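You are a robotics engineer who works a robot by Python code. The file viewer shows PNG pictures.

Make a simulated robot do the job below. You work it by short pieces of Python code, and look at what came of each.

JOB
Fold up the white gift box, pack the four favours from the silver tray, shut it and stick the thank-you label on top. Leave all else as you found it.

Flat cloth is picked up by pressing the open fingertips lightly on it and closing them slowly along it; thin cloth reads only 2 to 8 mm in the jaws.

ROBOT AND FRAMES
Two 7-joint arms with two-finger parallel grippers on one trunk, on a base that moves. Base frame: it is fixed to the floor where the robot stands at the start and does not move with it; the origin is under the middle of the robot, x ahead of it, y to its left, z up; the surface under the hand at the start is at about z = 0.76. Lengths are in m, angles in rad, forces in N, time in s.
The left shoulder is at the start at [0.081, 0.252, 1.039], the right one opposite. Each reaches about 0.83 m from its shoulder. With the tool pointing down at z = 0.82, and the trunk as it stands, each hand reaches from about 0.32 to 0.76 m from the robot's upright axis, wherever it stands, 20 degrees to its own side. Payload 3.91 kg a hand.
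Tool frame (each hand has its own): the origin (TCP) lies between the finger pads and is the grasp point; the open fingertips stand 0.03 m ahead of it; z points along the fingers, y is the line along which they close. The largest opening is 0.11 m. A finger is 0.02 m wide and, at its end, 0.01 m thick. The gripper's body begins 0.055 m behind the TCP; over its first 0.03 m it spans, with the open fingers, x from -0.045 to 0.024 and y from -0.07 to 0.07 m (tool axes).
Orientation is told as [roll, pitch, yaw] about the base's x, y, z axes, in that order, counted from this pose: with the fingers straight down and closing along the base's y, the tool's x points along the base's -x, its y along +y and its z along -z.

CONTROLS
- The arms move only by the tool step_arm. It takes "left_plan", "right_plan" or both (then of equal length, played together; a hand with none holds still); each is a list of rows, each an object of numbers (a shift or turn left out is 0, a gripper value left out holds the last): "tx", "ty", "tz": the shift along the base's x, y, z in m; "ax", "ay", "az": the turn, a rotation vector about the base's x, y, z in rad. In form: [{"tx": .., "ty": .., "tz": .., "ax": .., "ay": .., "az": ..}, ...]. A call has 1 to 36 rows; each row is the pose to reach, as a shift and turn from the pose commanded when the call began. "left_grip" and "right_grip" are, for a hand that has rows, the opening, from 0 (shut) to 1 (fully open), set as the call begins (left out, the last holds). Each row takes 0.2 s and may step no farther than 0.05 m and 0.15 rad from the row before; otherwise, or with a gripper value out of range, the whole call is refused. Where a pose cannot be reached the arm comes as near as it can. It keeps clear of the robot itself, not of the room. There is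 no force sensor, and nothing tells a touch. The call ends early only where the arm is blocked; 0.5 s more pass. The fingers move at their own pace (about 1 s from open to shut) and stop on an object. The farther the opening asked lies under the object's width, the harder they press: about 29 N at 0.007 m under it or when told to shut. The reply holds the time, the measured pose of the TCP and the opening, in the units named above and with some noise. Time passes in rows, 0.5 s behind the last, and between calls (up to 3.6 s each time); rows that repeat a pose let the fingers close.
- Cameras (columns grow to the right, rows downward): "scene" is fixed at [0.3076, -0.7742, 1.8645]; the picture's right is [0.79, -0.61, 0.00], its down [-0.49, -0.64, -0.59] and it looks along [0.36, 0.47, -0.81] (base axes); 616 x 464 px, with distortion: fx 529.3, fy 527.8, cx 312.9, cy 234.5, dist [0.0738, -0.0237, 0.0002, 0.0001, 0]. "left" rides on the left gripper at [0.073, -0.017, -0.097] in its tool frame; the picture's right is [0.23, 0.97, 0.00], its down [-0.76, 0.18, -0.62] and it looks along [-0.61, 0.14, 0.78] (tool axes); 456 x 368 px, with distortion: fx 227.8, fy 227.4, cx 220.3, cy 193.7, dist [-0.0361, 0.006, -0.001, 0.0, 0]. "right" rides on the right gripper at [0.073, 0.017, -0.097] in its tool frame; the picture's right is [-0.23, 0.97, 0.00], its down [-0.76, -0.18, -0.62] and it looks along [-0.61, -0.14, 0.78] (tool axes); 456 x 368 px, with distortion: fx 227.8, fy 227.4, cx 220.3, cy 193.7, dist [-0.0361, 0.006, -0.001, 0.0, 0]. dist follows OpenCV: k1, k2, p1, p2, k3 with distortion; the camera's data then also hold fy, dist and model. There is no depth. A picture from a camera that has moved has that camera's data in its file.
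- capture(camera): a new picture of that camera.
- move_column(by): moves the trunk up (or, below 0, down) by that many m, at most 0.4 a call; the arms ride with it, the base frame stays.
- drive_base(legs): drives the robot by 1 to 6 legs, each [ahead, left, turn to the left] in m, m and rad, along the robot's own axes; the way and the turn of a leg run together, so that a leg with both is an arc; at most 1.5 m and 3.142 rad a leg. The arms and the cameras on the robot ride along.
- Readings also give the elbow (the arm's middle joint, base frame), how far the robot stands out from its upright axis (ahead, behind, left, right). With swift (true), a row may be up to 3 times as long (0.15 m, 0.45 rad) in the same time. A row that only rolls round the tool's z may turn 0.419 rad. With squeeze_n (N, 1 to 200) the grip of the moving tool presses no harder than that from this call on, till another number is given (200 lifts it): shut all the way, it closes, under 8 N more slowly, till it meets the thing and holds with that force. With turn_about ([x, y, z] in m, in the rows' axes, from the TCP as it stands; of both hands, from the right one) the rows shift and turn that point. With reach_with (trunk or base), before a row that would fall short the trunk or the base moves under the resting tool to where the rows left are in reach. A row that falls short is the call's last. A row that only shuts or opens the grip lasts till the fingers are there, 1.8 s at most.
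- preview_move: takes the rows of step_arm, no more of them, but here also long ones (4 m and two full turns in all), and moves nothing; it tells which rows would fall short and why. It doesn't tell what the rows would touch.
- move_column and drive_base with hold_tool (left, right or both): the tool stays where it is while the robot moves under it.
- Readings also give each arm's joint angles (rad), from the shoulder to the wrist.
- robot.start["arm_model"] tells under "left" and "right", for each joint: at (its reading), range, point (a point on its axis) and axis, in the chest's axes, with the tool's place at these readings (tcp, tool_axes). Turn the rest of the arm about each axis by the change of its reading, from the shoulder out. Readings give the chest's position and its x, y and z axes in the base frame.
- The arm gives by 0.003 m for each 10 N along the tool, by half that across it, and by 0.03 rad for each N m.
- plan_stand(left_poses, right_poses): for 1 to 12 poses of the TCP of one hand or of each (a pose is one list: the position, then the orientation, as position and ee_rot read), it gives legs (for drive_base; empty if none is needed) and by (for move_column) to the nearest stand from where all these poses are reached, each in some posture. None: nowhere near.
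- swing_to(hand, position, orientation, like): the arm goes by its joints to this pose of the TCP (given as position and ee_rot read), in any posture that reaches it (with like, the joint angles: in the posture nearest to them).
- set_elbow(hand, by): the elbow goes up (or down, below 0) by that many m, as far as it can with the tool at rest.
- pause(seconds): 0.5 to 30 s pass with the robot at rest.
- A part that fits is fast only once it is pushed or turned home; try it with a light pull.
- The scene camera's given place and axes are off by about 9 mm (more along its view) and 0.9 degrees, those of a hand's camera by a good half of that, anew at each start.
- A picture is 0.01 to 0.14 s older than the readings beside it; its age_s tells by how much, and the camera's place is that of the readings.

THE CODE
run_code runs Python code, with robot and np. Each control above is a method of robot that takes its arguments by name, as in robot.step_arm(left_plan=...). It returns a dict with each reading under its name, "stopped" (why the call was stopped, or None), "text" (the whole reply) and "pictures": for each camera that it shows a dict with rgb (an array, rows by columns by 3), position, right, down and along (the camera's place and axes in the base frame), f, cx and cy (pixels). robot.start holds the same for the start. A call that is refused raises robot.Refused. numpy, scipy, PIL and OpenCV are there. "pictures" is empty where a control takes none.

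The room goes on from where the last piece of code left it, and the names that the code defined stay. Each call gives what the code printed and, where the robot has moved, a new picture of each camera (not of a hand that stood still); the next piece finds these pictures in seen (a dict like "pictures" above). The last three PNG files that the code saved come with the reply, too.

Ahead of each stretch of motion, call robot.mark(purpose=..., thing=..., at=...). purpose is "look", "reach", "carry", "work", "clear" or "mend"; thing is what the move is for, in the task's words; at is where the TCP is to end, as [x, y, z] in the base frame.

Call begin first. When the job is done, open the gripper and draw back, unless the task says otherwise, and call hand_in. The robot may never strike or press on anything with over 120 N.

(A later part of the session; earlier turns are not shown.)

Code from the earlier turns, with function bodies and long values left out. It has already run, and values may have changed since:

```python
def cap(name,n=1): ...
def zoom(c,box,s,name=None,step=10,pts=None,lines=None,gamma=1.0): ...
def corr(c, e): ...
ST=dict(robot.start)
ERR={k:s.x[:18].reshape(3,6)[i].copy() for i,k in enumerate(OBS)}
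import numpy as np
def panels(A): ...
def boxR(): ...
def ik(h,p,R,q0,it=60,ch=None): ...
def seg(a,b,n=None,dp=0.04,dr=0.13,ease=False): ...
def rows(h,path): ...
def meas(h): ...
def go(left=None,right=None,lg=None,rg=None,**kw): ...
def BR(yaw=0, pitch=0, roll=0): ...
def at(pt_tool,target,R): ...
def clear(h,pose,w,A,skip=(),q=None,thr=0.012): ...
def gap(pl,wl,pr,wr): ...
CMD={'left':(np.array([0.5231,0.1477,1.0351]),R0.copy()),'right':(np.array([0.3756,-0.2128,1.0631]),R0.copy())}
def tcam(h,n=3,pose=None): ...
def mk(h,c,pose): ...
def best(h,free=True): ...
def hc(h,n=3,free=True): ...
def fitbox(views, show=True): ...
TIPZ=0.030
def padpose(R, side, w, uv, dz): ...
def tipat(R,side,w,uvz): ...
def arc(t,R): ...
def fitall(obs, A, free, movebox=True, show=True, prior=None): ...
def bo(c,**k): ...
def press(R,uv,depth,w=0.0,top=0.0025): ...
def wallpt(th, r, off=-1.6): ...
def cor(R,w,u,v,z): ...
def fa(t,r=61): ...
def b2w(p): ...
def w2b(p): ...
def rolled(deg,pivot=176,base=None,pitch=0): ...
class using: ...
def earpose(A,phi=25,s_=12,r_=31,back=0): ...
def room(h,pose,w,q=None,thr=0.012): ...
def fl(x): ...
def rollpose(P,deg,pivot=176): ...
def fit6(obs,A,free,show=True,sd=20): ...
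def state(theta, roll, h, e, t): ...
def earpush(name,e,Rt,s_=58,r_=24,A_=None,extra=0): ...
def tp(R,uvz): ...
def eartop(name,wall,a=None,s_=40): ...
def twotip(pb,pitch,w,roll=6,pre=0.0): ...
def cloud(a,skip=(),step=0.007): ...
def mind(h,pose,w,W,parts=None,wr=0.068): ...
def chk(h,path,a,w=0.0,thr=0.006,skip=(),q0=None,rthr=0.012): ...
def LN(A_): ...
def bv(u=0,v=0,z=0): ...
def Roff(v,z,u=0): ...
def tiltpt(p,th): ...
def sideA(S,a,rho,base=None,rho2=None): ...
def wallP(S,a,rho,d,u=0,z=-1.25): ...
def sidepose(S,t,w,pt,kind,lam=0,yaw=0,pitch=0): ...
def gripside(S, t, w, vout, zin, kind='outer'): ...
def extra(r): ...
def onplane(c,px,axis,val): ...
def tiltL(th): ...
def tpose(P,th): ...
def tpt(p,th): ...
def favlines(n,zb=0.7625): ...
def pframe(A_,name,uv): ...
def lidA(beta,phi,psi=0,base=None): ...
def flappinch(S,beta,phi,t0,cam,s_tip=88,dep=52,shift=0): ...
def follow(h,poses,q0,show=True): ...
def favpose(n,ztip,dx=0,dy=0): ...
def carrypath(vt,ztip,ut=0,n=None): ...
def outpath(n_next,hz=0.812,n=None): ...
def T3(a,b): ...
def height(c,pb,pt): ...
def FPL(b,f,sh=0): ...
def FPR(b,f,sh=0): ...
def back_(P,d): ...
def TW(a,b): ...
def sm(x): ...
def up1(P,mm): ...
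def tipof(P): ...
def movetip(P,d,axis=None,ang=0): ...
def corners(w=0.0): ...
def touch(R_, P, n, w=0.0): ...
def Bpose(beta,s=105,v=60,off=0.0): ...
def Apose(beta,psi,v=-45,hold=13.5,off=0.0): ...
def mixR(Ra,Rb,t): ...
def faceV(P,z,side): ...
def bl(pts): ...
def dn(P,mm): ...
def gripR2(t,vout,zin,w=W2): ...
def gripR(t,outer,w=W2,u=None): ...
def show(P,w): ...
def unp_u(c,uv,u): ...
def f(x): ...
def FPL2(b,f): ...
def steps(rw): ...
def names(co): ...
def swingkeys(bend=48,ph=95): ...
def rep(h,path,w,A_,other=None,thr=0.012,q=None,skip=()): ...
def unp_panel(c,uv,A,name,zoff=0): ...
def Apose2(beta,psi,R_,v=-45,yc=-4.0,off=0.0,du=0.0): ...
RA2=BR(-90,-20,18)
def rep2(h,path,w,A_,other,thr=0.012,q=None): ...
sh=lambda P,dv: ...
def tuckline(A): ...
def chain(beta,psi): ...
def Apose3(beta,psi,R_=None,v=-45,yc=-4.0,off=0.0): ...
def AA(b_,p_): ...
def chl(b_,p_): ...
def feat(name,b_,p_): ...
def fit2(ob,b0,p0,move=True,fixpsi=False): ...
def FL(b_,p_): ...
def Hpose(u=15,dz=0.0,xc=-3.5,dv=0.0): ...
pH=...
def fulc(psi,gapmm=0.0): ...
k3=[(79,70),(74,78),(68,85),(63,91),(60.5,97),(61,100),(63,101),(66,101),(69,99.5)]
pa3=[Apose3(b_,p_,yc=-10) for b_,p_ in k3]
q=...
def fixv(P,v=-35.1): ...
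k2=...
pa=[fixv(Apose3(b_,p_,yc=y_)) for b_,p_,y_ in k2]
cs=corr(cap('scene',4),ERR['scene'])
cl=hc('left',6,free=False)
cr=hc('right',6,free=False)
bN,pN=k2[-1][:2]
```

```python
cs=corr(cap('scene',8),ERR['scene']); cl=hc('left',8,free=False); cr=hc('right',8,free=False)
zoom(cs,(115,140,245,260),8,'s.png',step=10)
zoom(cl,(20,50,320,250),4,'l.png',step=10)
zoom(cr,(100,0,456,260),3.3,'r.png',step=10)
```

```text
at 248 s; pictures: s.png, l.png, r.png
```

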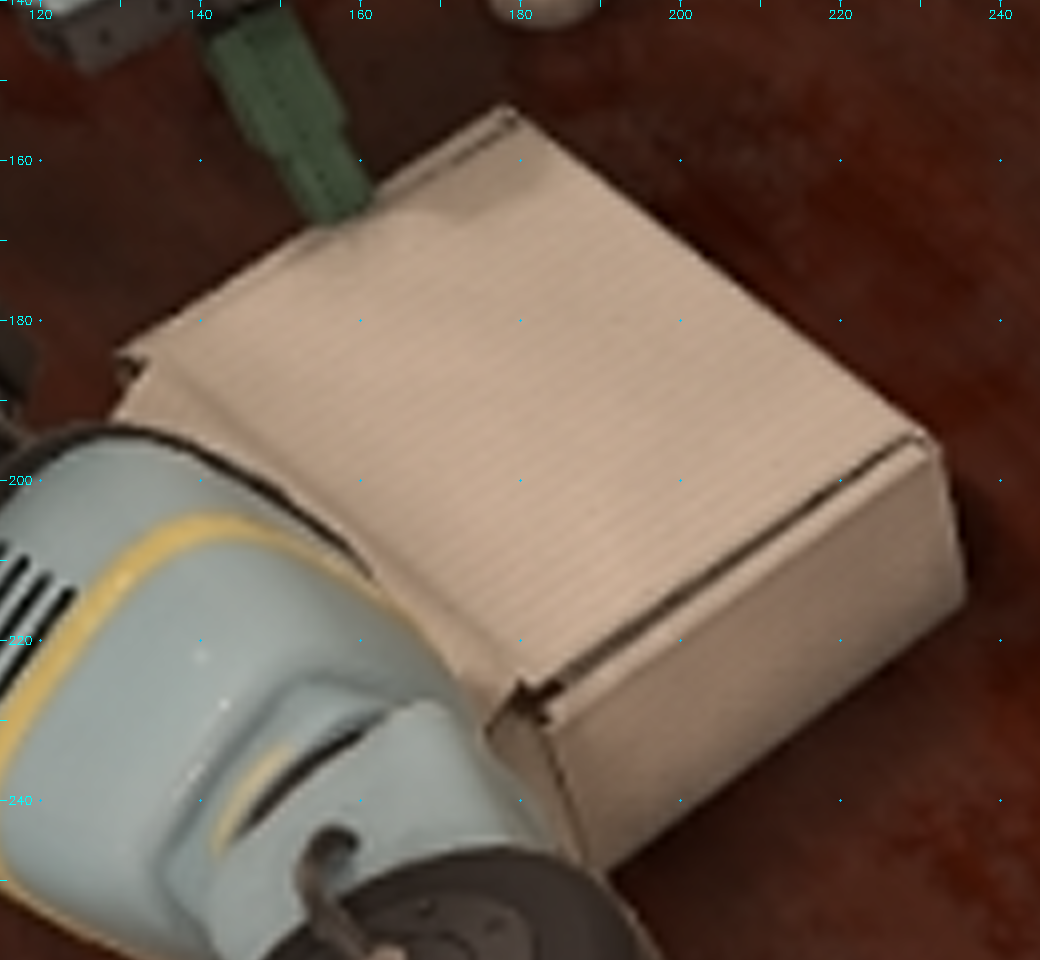

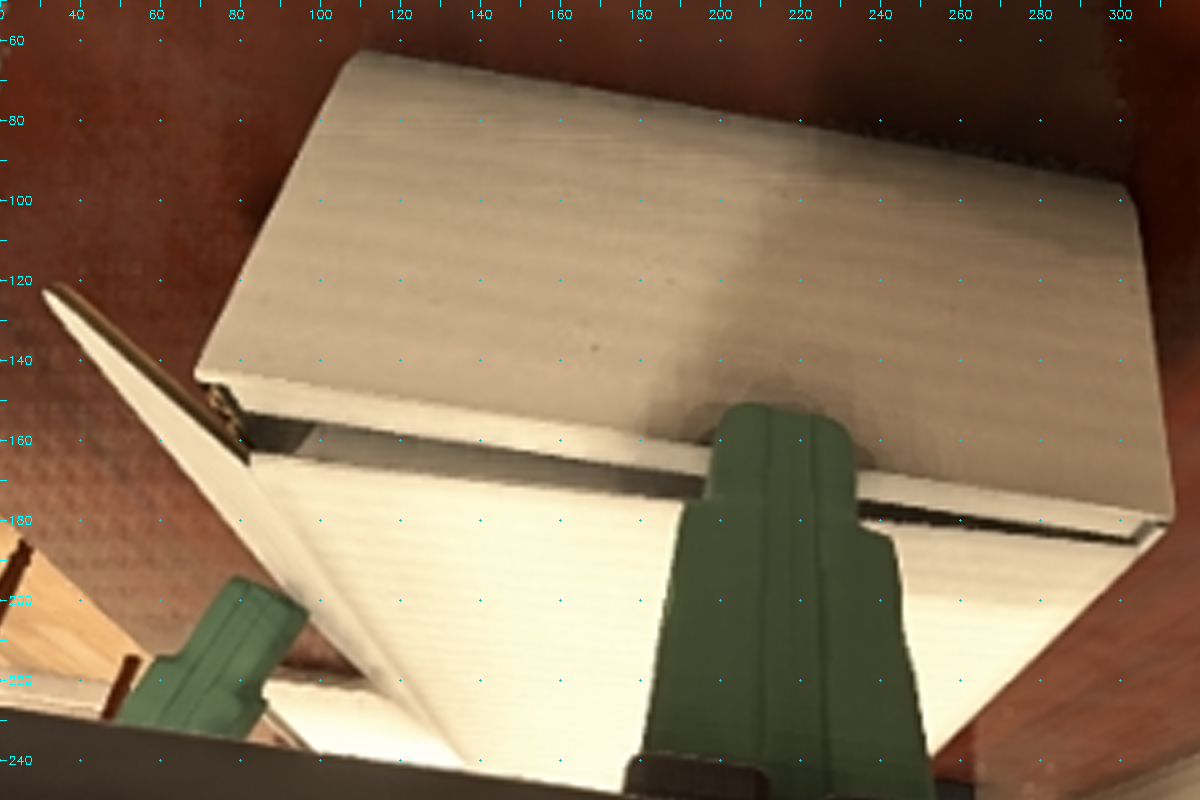

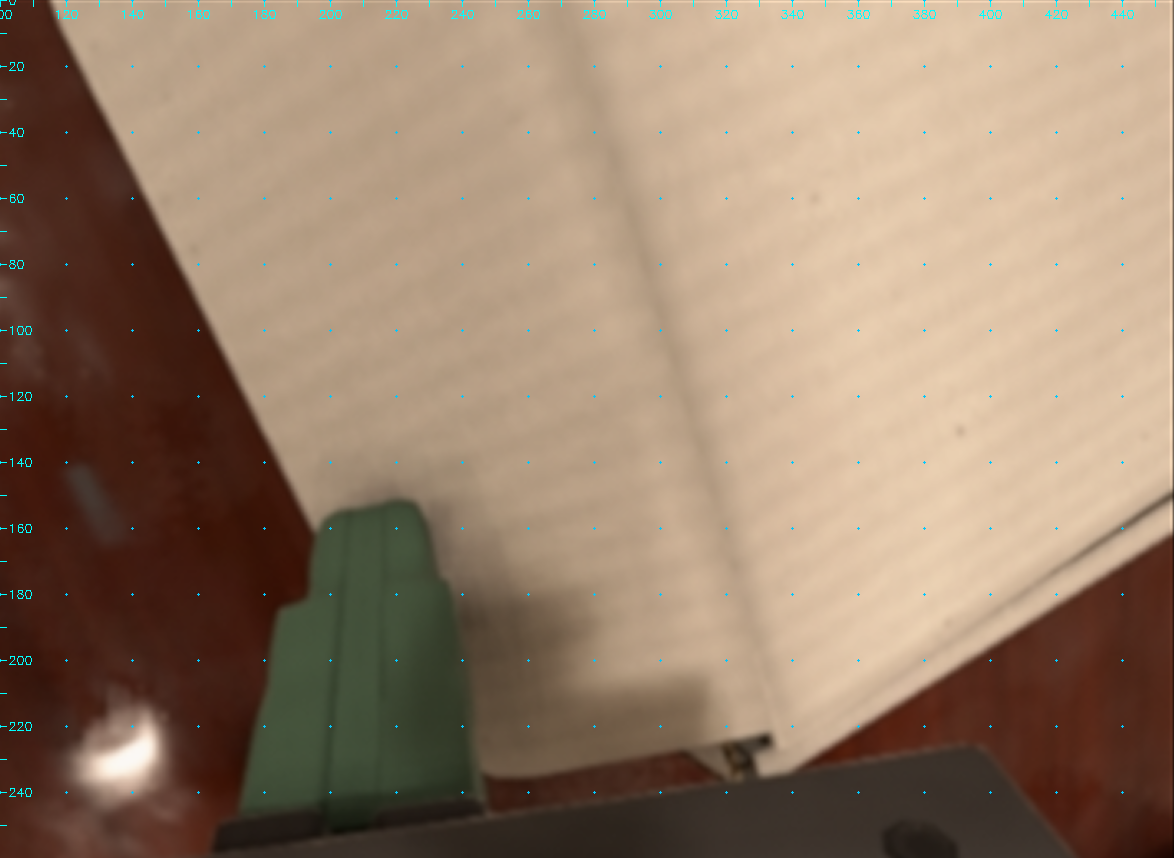

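```python
ob=[(cs,'cRb',(232.0,195.8)),(cs,'bRb',(235.6,215.4)),(cs,'cLb',(178.3,153.2)),(cs,'cLf',(129.6,184.2)),(cs,'botR',(194,247)),(cs,'back',(204,173)),(cs,'lidR',(200,212.5)),(cs,'crease',(142,192.5)),(cs,'crease',(170,217)),
    (cl,'cLb',(313,179)),(cl,'cLf',(69,143.5)),(cl,'bLf',(109,62.7)),(cl,'botL',(200,77.5)),(cl,'botL',(280,93)),(cl,'back',(295,198)),(cl,'back',(260,232)),(cl,'lidL',(110,165.5)),(cl,'lidL',(170,172.7)),(cl,'lidL',(270,183)),
    (cl,'ridgeLo',(110,150)),(cl,'ridgeLo',(270,173)),(cl,'ridgeLi',(110,157)),(cl,'ridgeLi',(270,179.5)),(cl,'tuckL',(52,136.5)),(cl,'tuckL',(72,155)),(cl,'edgeo',(55,152)),(cl,'edgeo',(80,184)),
    (cr,'crease',(276,20)),(cr,'crease',(303,105)),(cr,'crease',(329,205)),(cr,'edgeo',(126,22)),(cr,'edgeo',(160,92)),(cr,'edgeo',(190,152)),(cr,'tuckR',(280,233)),(cr,'tuckR',(305,228)),(cr,'ridgeRo',(400,194)),(cr,'ridgeRo',(450,165))]
bN,pN=fit2(ob,87,42)
zoom(cl,(20,50,320,250),4,'l.png',lines=FL(bN,pN))
zoom(cr,(100,0,456,260),3.3,'r.png',lines=FL(bN,pN))
def corner(P):
    Rb_=boxR().T@P[1]; return w2b(P[0]+P[1]@np.array([-0.010,0.009,TIPZ]))
def holdof(P,b_,p_):
    cre,edg,d=chain(b_,p_); c=corner(P); nt=np.array([d[2],0,-d[0]]); return np.round([np.dot(edg-c,d),np.dot(c-edg,nt),c[1]],1)
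print('hold,normal,v cmd',holdof(CMD['right'],bN,pN),'meas',holdof(meas('right'),bN,pN),'fulc beta',fulc(pN))
print('L tip',show(CMD['left'],0)[0])
for h_ in ('left','right'):
    ps=np.array([robot.capture(camera=h_)[h_+'_position'] for _ in range(10)]); print(h_,np.round((ps.mean(0)-CMD[h_][0])*1e3,2),np.round(ps.std(0)*1e3,2))
```

```text
box [0.5742 0.1306 0.7619] yaw 9.73 d [9.7 2.1 3.5] beta 88.5 psi 32.5
[ 1.3 -0.9 -0.3  0.6 -0.6 -0.2  0.7 -1.  -0.7  0.8 -1.6 -1.4 -0.1  0.1
  1.6 -1.3 -1.3 -0.3 -1.   1.  -1.1 -0.2  1.1  0.1 -1.4  1.1 -0.8 -0.5
 -1.6 -1.1 -0.1 -0.1  1.2  1.6  0.9  1.3  0.6 -0.6 -2.   1.4  0.6  0.1
  0.6 -1.  -0.6 -1.1 -1.1  0.  -0.1 -1.7 -0.4]
hold,normal,v cmd [ 20.3  -1.5 -40.3] meas [ 17.7   0.3 -39.4] fulc beta 87.86780764383127
L tip [ 12.  109.3  70.8]
Traceback (most recent call last):
  File "code192", line 16, in <module>
    ps=np.array([robot.capture(camera=h_)[h_+'_position'] for _ in range(10)]); print(h_,np.round((ps.mean(0)-CMD[h_][0])*1e3,2),np.round(ps.std(0)*1e3,2))
                 ~~~~~~~~~~~~~~~~~~~~~~~~^^^^^^^^^^^^^^^^
KeyError: 'left_position'
at 248 s; pictures: l.png, r.png
```

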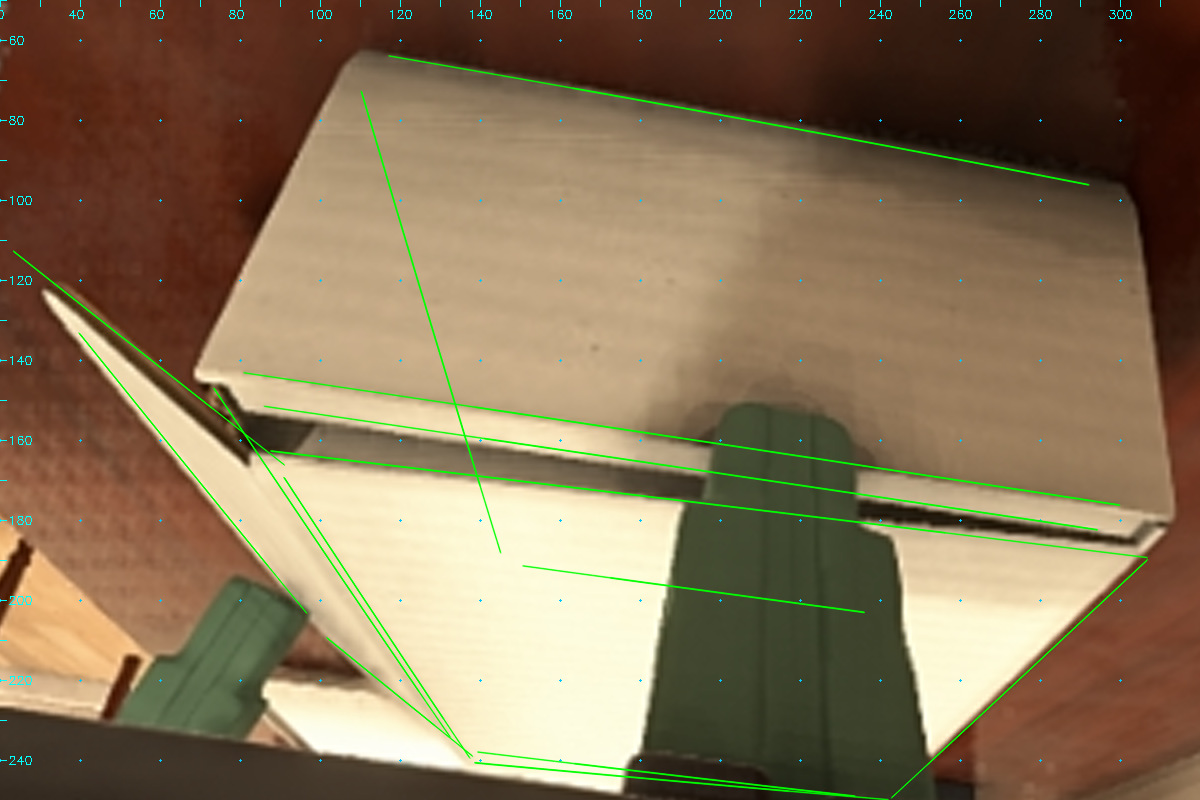

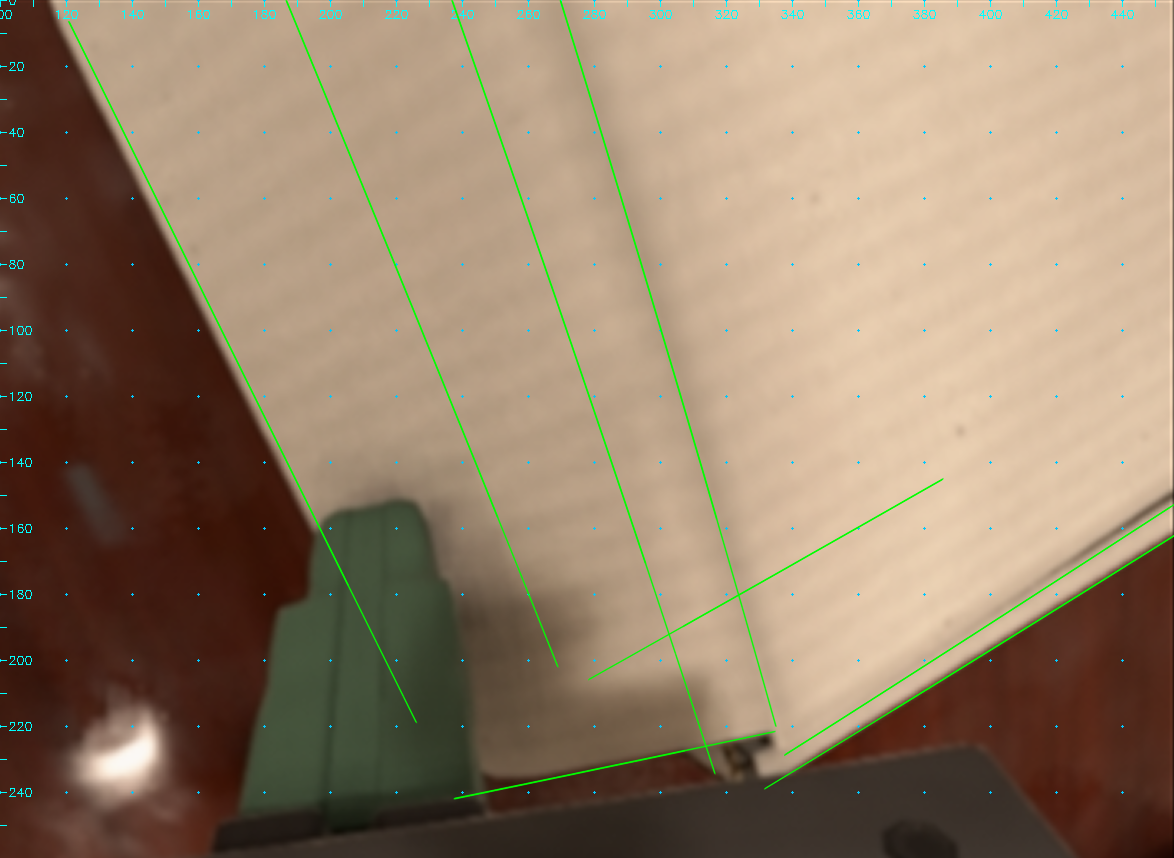

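```python
def Apose5(b_,p_,hold=18.0,v=-40.0,du=2.0,dz=-1.0,dn_=0.0):
    cre,edg,d=chain(b_,p_); nt=np.array([d[2],0,-d[0]])
    c=edg-d*hold+nt*(0.5+dn_)+np.array([du,v,dz])
    return at(np.array([-0.010,0.009,TIPZ]),b2w(c),RA2)
print('now',np.round(corner(CMD['right']),1),'model',np.round(corner(Apose5(bN,pN)),1))
k4=[(fulc(p_)+0.5,p_) for p_ in (39,46,53,59,64)]
pa=[Apose5(*k_) for k_ in k4]
for k_,P in zip(k4,pa): print(np.round(k_,1),np.round(corner(P),1))
PLh=CMD['left']; PLh2=(PLh[0]+boxR()@np.array([0,-1.3,-6.5])*1e-3,PLh[1])
PRh=CMD['right']
robot.mark(purpose='work',thing='tuck flap of the lid',at=[float(x) for x in pa[-1][0]])
r=go(left=[PLh2]*(len(pa)+2),right=[PRh,PRh]+pa)
cs=corr(cap('scene',4),ERR['scene']); cl=hc('left',6,free=False); cr=hc('right',6,free=False)
bN,pN=k4[-1]
zoom(cs,(115,140,245,270),8,'s.png',lines=FL(bN,pN))
zoom(cl,(20,50,320,250),4,'l.png',lines=FL(bN,pN))
zoom(cr,(100,0,456,260),3.3,'r.png',lines=FL(bN,pN))
```

```text
now [-109.2  -40.3   55. ] model [-110.3  -40.    54.6]
[87.6 39. ] [-107.4  -40.    52.4]
[86.7 46. ] [-103.8  -40.    50.6]
[85.5 53. ] [-99.9 -40.   49.9]
[84.2 59. ] [-96.3 -40.   50.4]
[82.9 64. ] [-93.2 -40.   51.8]
left t 250.2 pos [0.5657 0.2531 0.8672] err mm [-0.6  0.6 13.2] rot err deg [-0.6 -0.7  0.2] w 0.0 q [2.398, 0.915, -1.951, 1.62, 2.065, -1.077, -0.918]
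right t 250.2 pos [0.4671 0.0739 0.84  ] err mm [-2.6 -1.7 -1.1] rot err deg [-0.4  0.3  0.1] w 0.0 q [2.34, 0.168, -1.871, 1.885, -1.892, 1.007, 0.279]
["left joints allow a turn about the tool's z of: [2.094, -4.189]", "right joints allow a turn about the tool's z of: [3.491, -3.316]"]
at 250 s; pictures: scene, right, s.png, l.png, r.png
```

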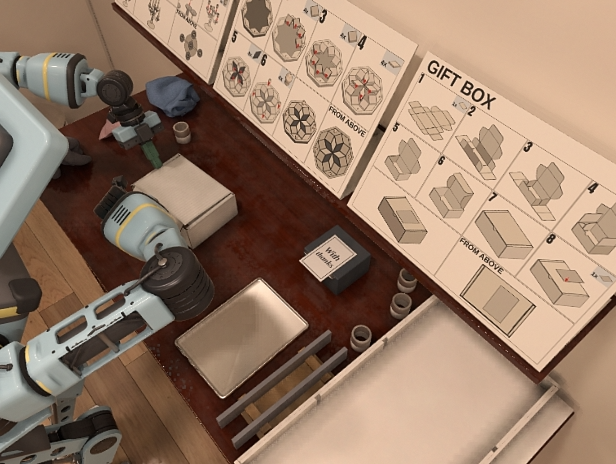

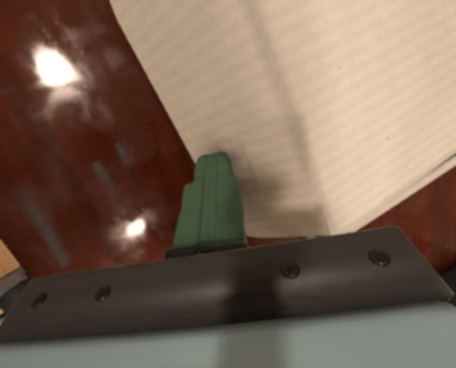

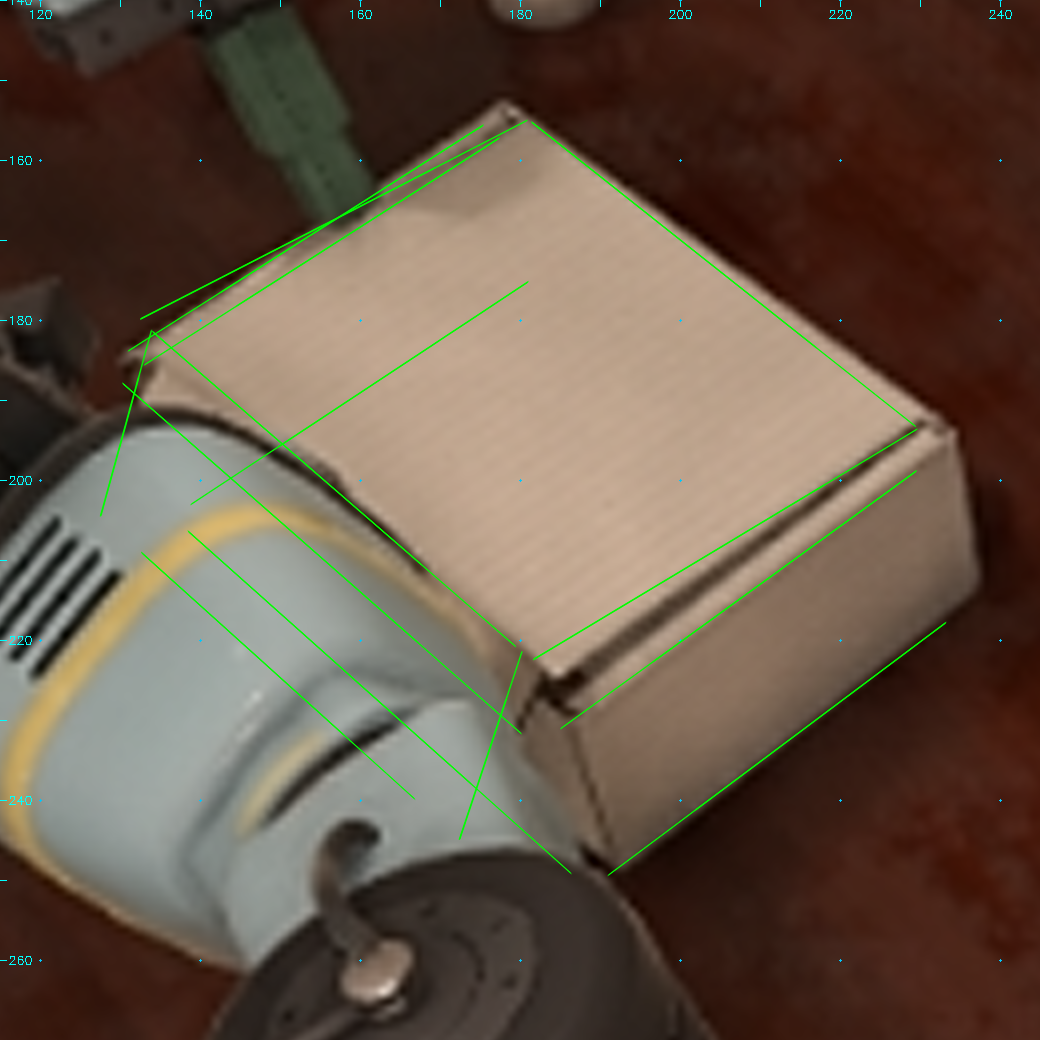

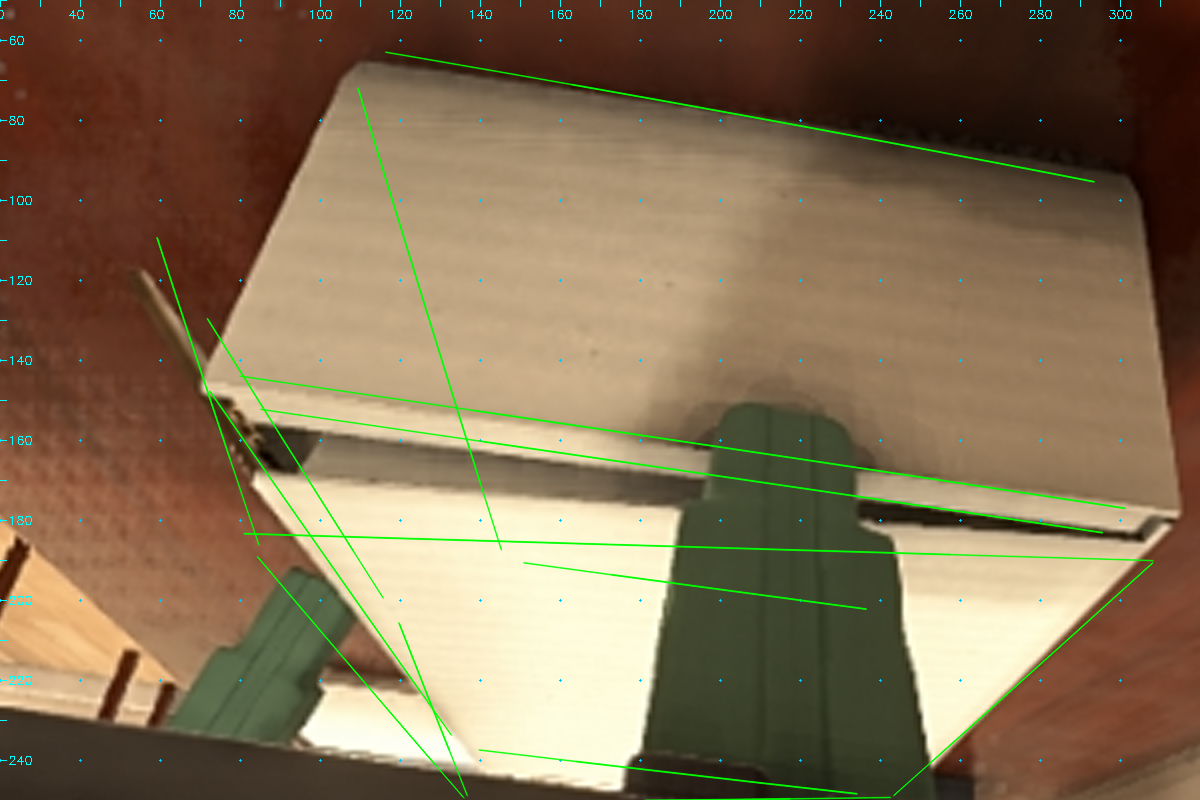

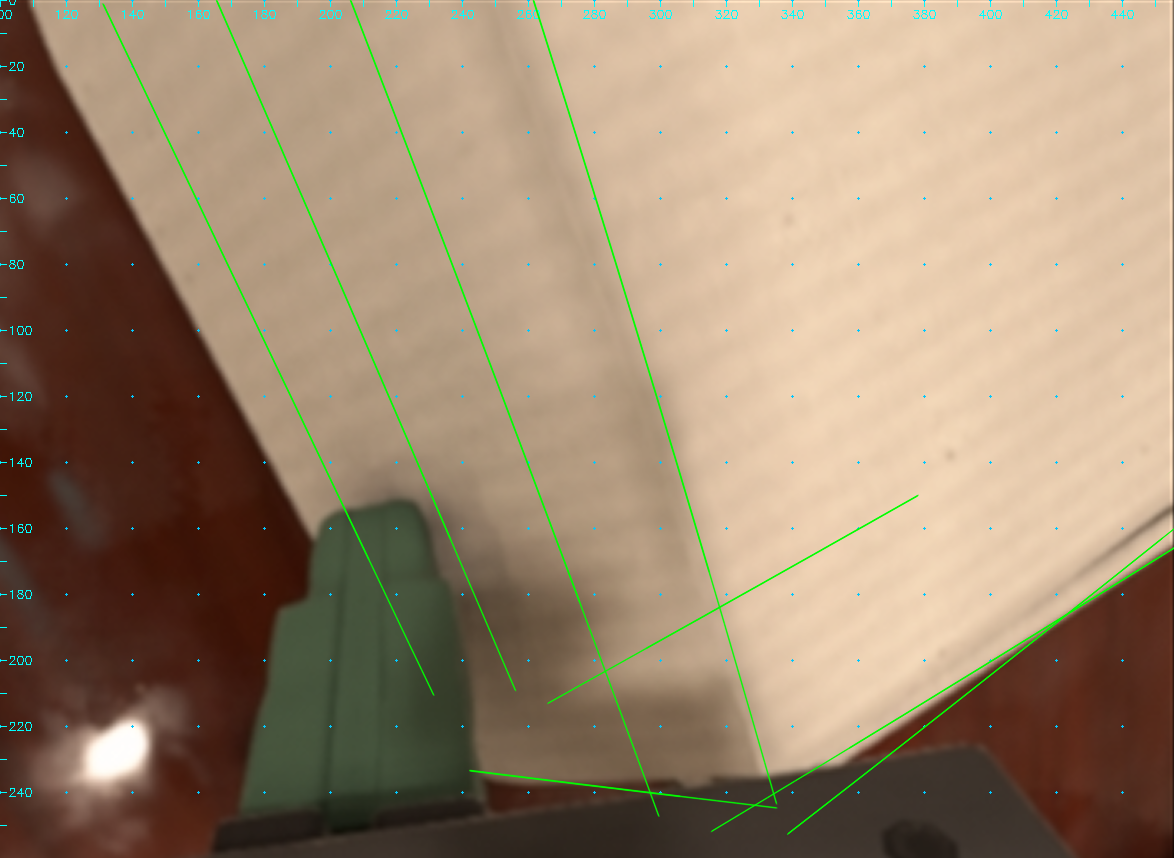

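```python
cs=corr(cap('scene',8),ERR['scene']); cl=hc('left',8,free=False); cr=hc('right',8,free=False)
zoom(cl,(40,100,140,210),10,'l2.png',step=5)
ob=[(cs,'cRb',(234.0,193.9)),(cs,'bRb',(237.6,213.2)),(cs,'cLb',(178.2,152.7)),(cs,'cLf',(130.2,184.7)),(cs,'botR',(200,244)),(cs,'bRf',(191.8,250)),(cs,'lidR',(200,212)),
    (cl,'cLb',(315,178.5)),(cl,'cLf',(70.5,146.5)),(cl,'bLf',(109.5,65.5)),(cl,'botL',(200,78.5)),(cl,'botL',(280,91)),(cl,'back',(297,197)),(cl,'back',(260,232)),(cl,'lidL',(110,170.5)),(cl,'lidL',(170,175.5)),(cl,'lidL',(270,183)),
    (cl,'ridgeLo',(110,153)),(cl,'ridgeLo',(270,173)),(cl,'ridgeLi',(110,160)),(cl,'ridgeLi',(270,179.5)),(cl,'tuckL',(62,129)),(cl,'tuckL',(69,140.5)),
    (cr,'edgeo',(123,31)),(cr,'edgeo',(157,94)),(cr,'edgeo',(188,152)),(cr,'tuckR',(270,237)),(cr,'tuckR',(298,237)),(cr,'ridgeRo',(400,200)),(cr,'ridgeRo',(450,169))]
bN,pN=fit2(ob,87,50)
print('hold,normal,v cmd',holdof(CMD['right'],bN,pN),'meas',holdof(meas('right'),bN,pN),'fulc beta',fulc(pN))
zoom(cl,(20,50,320,250),4,'l.png',lines=FL(bN,pN))
print('L tip',show(CMD['left'],0)[0])
```

```text
box [0.5781 0.1304 0.7619] yaw 11.51 d [ 3.8 -0.1  1.8] beta 87.6 psi 47.3
[ 1.1 -1.2 -0.6  0.8 -1.2 -0.6  0.8 -1.2 -0.9  1.  -1.4 -1.2  0.5  0.1
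 -0.4 -0.3  2.1 -0.4 -0.6  0.3 -0.5 -0.2  0.8  0.2 -1.3  1.  -0.3 -0.5
 -2.9 -4.7  0.3  0.6  1.7  1.5  0.9  1.3  0.6 -0.1 -0.6  0.2  0.2 -0.1
  0.6 -0.4 -0.8  0.2]
hold,normal,v cmd [ 25.5  -1.1 -36.2] meas [ 22.5   0.2 -37.4] fulc beta 85.95964387028093
L tip [ 11.6 108.4  64.4]
at 250 s; pictures: l2.png, l.png
```

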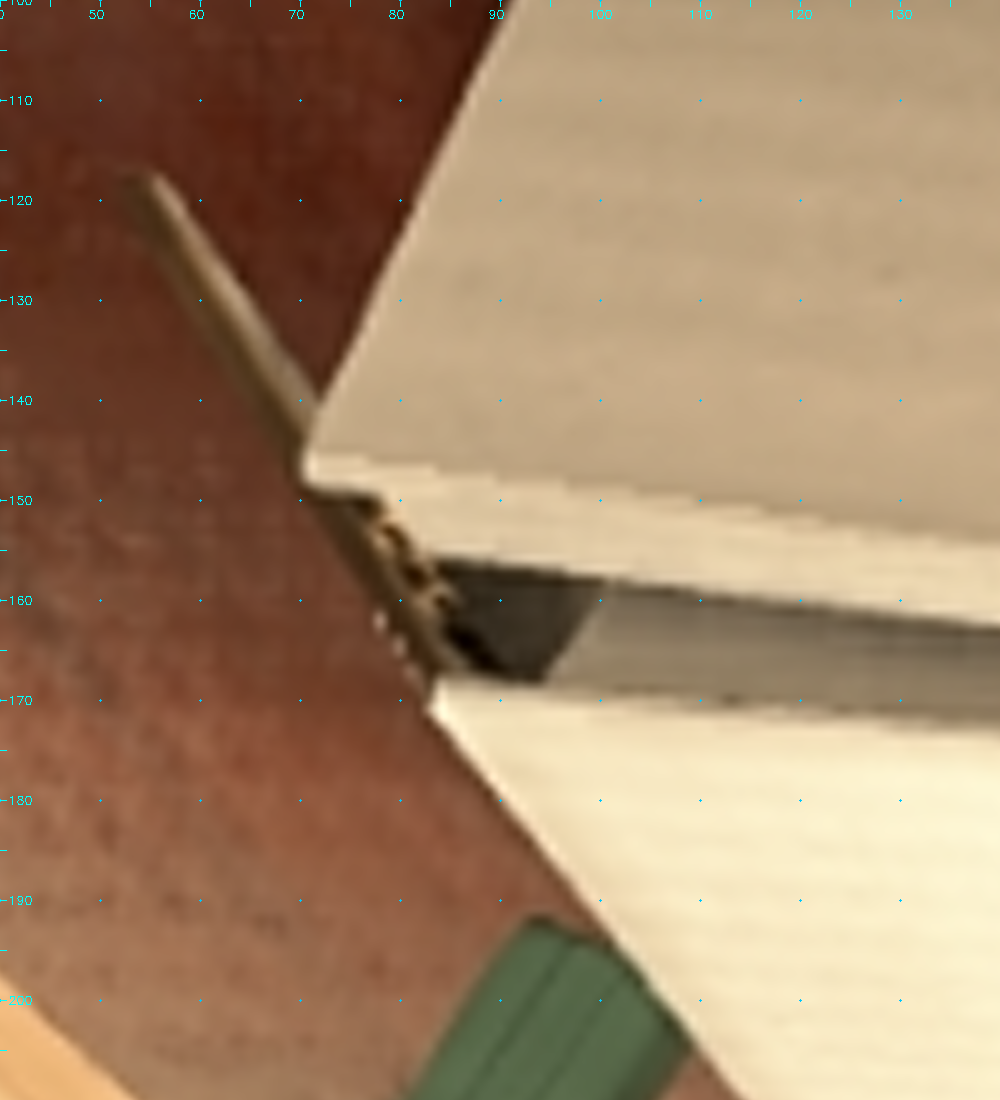

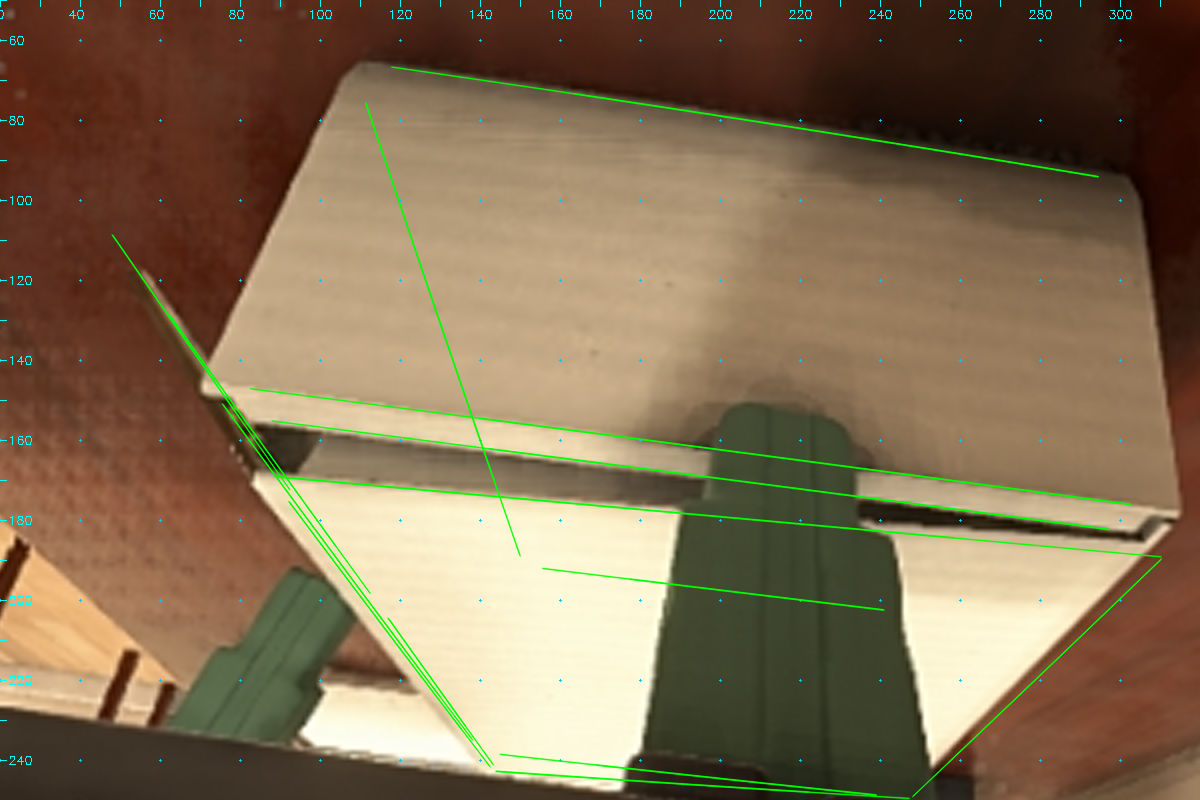

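```python
ob2=ob+[(cl,'crease',(100,187)),(cl,'crease',(130,230))][:0]
for hu in (79,78,77):
    HG=np.array([hu,0,77.7]); b_,p_=fit2(ob,87,50)
HG=np.array([77.5,0,77.7]); bN,pN=fit2(ob,87,50)
print('hold,normal,v cmd',holdof(CMD['right'],bN,pN),'meas',holdof(meas('right'),bN,pN))
zoom(cl,(20,50,320,250),4,'l.png',lines=FL(bN,pN))
zoom(cr,(100,0,456,260),3.3,'r.png',lines=FL(bN,pN))
RA_old=RA2.copy()
for rl,pt in ((18,-20),(25,-20),(25,-12),(32,-15)):
    RA2=BR(-90,pt,rl)
    for v_ in (55,68):
        pa=[Apose5(87.6,45,22,v_)]+[Apose5(b_,p_,24,v_) for b_,p_ in [(84,58),(79,70),(74,78),(68,85),(63,91),(60.5,97),(61,100),(66,101),(70,99)]]
        t=robot.preview_move(right_plan=rows('right',seg(CMD['right'],pa[0],n=4)+pa[1:]))['text']
        print(rl,pt,v_,min(gap(CMD['left'],0,P,0) for P in pa),gap(Bpose(70,s=100,v=75),0,pa[-1],0),t[:200].replace('\n','|'))
```

```text
box [0.5784 0.1306 0.7619] yaw 11.55 d [0.4 0.1 0. ] beta 87.6 psi 48.5
[ 1.1 -1.1 -0.5  0.7 -1.  -0.5  0.7 -1.1 -0.9  1.  -1.3 -1.1  0.5  0.1
 -0.2 -0.1  2.1 -0.4 -0.5  0.1 -0.5 -0.1  0.5  0.2 -1.1  0.8 -0.2 -0.4
 -2.2 -4.   0.3  0.5  1.6  1.5  0.9  1.3  0.6 -0.2 -0.5  0.2  0.2 -0.1
  0.5 -0.3 -0.8  0.3]
box [0.5787 0.1306 0.7619] yaw 11.58 d [0.3 0.1 0. ] beta 87.6 psi 49.4
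[ 1.  -0.9 -0.4  0.7 -0.9 -0.4  0.7 -1.  -0.8  1.  -1.2 -1.   0.5  0.
 -0.1 -0.1  2.1 -0.5 -0.4 -0.1 -0.5  0.   0.4  0.2 -0.9  0.7 -0.2 -0.4
 -1.6 -3.4  0.3  0.5  1.5  1.5  0.9  1.3  0.6 -0.3 -0.4  0.3  0.2 -0.1
  0.5 -0.1 -0.7  0.3]
box [0.5789 0.1307 0.7619] yaw 11.60 d [0.3 0.1 0. ] beta 87.6 psi 50.3
[ 1.  -0.8 -0.3  0.6 -0.8 -0.4  0.6 -0.9 -0.7  1.  -1.2 -1.   0.5  0.
  0.   0.   2.1 -0.5 -0.2 -0.3 -0.5  0.1  0.2  0.1 -0.7  0.6 -0.2 -0.3
 -1.  -2.9  0.3  0.5  1.5  1.5  1.   1.3  0.7 -0.4 -0.3  0.3  0.2 -0.1
  0.4  0.1 -0.7  0.4]
box [0.5788 0.1307 0.7619] yaw 11.59 d [-0.1 -0.  -0. ] beta 87.6 psi 49.9
[ 1.  -0.9 -0.3  0.6 -0.8 -0.4  0.6 -1.  -0.8  1.  -1.2 -1.   0.5  0.
 -0.  -0.   2.1 -0.5 -0.3 -0.2 -0.5  0.1  0.3  0.2 -0.8  0.6 -0.2 -0.4
 -1.3 -3.2  0.3  0.5  1.5  1.5  1.   1.3  0.6 -0.4 -0.4  0.3  0.2 -0.1
  0.4 -0.  -0.7  0.3]
hold,normal,v cmd [ 26.7  -0.7 -36.1] meas [ 23.8   0.7 -37.4]
18 -20 55 48.6 8.2 every row is in reach
18 -20 68 38.5 1.1 every row is in reach
25 -20 55 53.3 10.0 every row is in reach
25 -20 68 41.7 10.6 every row is in reach
25 -12 55 45.9 4.4 every row is in reach
25 -12 68 38.1 4.1 every row is in reach
32 -15 55 56.2 1.0 every row is in reach
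32 -15 68 44.5 4.1 every row is in reach
at 250 s; pictures: scene, l.png, r.png
```

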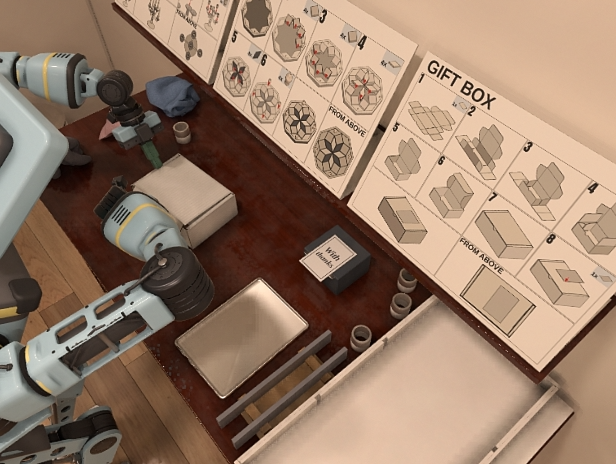

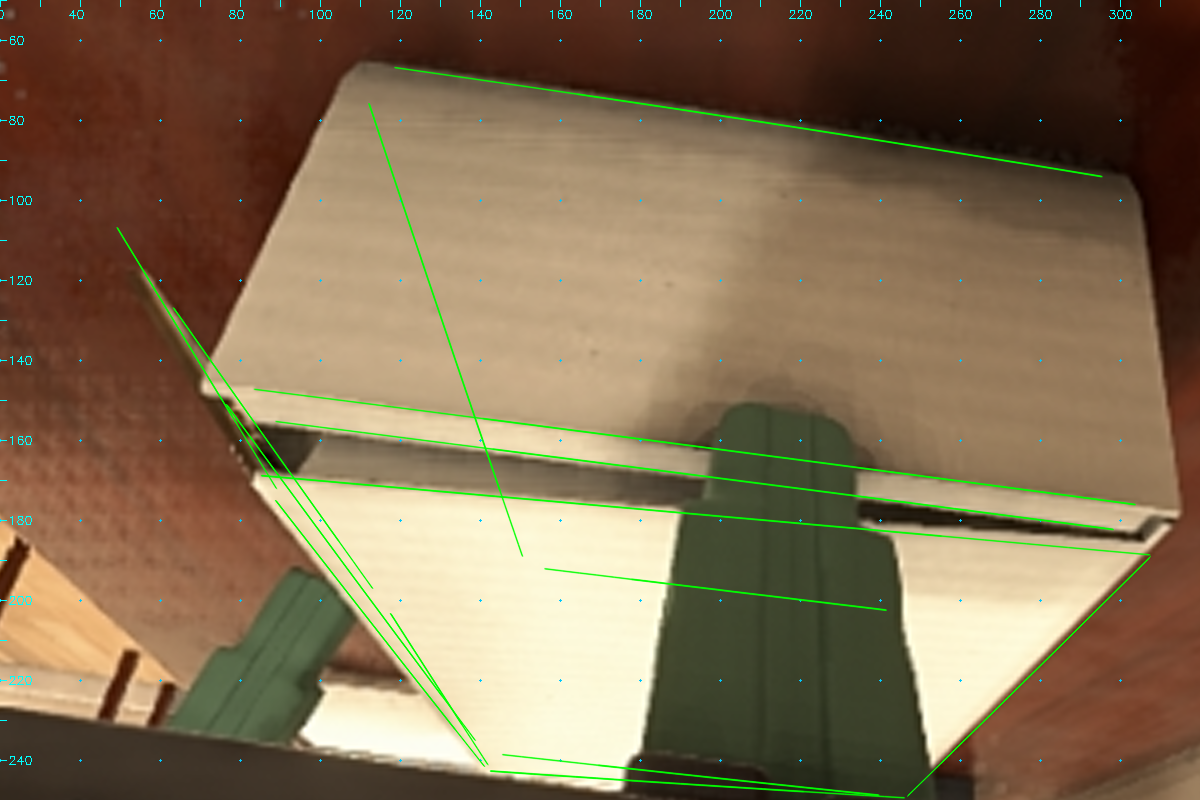

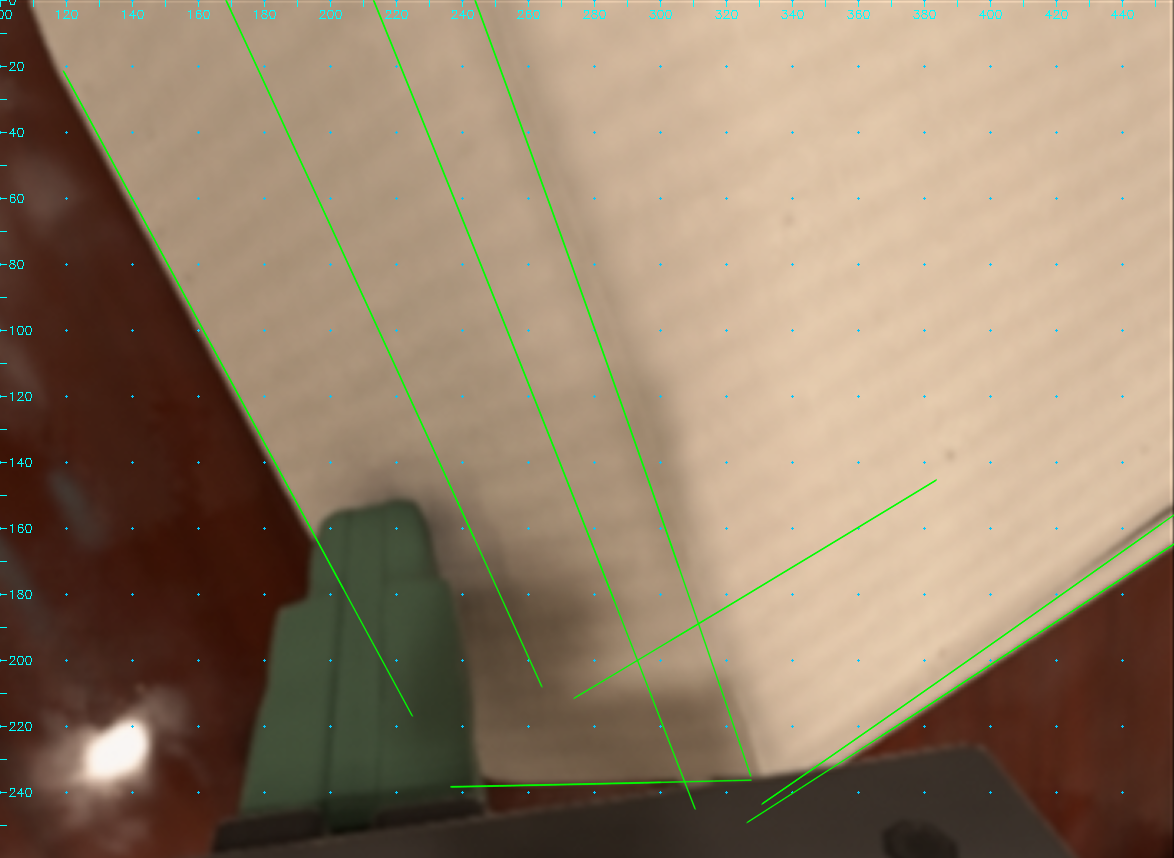

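```python
RA2=BR(-90,-20,22)
def Cpose(u,z,v=35.0,R_=None): return at(np.array([-0.010,0.009,TIPZ]),b2w(np.array([u,v,z])),RA2 if R_ is None else R_)
c0=corner(CMD['right']); print(np.round(c0,1))
Rs=CMD['right'][1]
cre,edg,d=chain(bN,pN); nt=np.array([d[2],0,-d[0]])
cb=edg-d*23.5+nt*2.8; print(np.round(cb,1))
sl=[Cpose(cb[0],cb[2],v_,mixR(Rs,RA2,f_)) for v_,f_ in [(-36,0.0),(-20,0.25),(5,0.6),(28,0.9),(35,1.0)]]
fo=[Cpose(u_,z_) for u_,z_ in [(-98.5,51.0),(-94.5,52.0),(-90.5,54.0),(-87.3,57.5),(-84.8,62.0)]]
pa=sl+fo
print(steps(rows('right',pa)),min(gap(CMD['left'],0,P,0) for P in pa),robot.preview_move(right_plan=rows('right',pa))['text'][:100])
for s_,v_ in [(100,75),(85,85),(70,85)]: print(s_,v_,gap(Bpose(70,s=s_,v=v_),0,Cpose(-68,84),0))
robot.mark(purpose='work',thing='tuck flap of the lid',at=[float(x) for x in pa[-1][0]])
r=go(right=pa)
cs=corr(cap('scene',6),ERR['scene']); cl=hc('left',6,free=False); cr=hc('right',6,free=False)
HG=np.array([79.0,0,77.7]); bN,pN=81,71
zoom(cs,(115,140,245,270),8,'s.png',lines=FL(bN,pN))
zoom(cl,(20,50,320,250),4,'l.png',lines=FL(bN,pN))
zoom(cr,(100,0,456,260),3.3,'r.png',lines=FL(bN,pN))
```

```text
[-98.9 -36.1  51.8]
[-103.7    0.    51.8]
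(np.float64(0.0236), 0.055) 57.2 every row is in reach
100 75 9.0
85 85 23.8
70 85 38.1
left t 252.6 pos [0.5658 0.2532 0.8672] err mm [-0.5  0.7 13.2] rot err deg [-0.6 -1.   0.2] w 0.0 q [2.407, 0.916, -1.95, 1.623, 2.065, -1.082, -0.915]
right t 252.6 pos [0.4638 0.1446 0.8512] err mm [-5.9  0.4 -0.2] rot err deg [-0.2  0.6 -0.2] w 0.0 q [2.309, 0.033, -1.805, 1.712, -1.803, 0.939, 0.101]
["right joints allow a turn about the tool's z of: [3.665, -3.142]"]
at 253 s; pictures: scene, right, s.png, l.png, r.png
```

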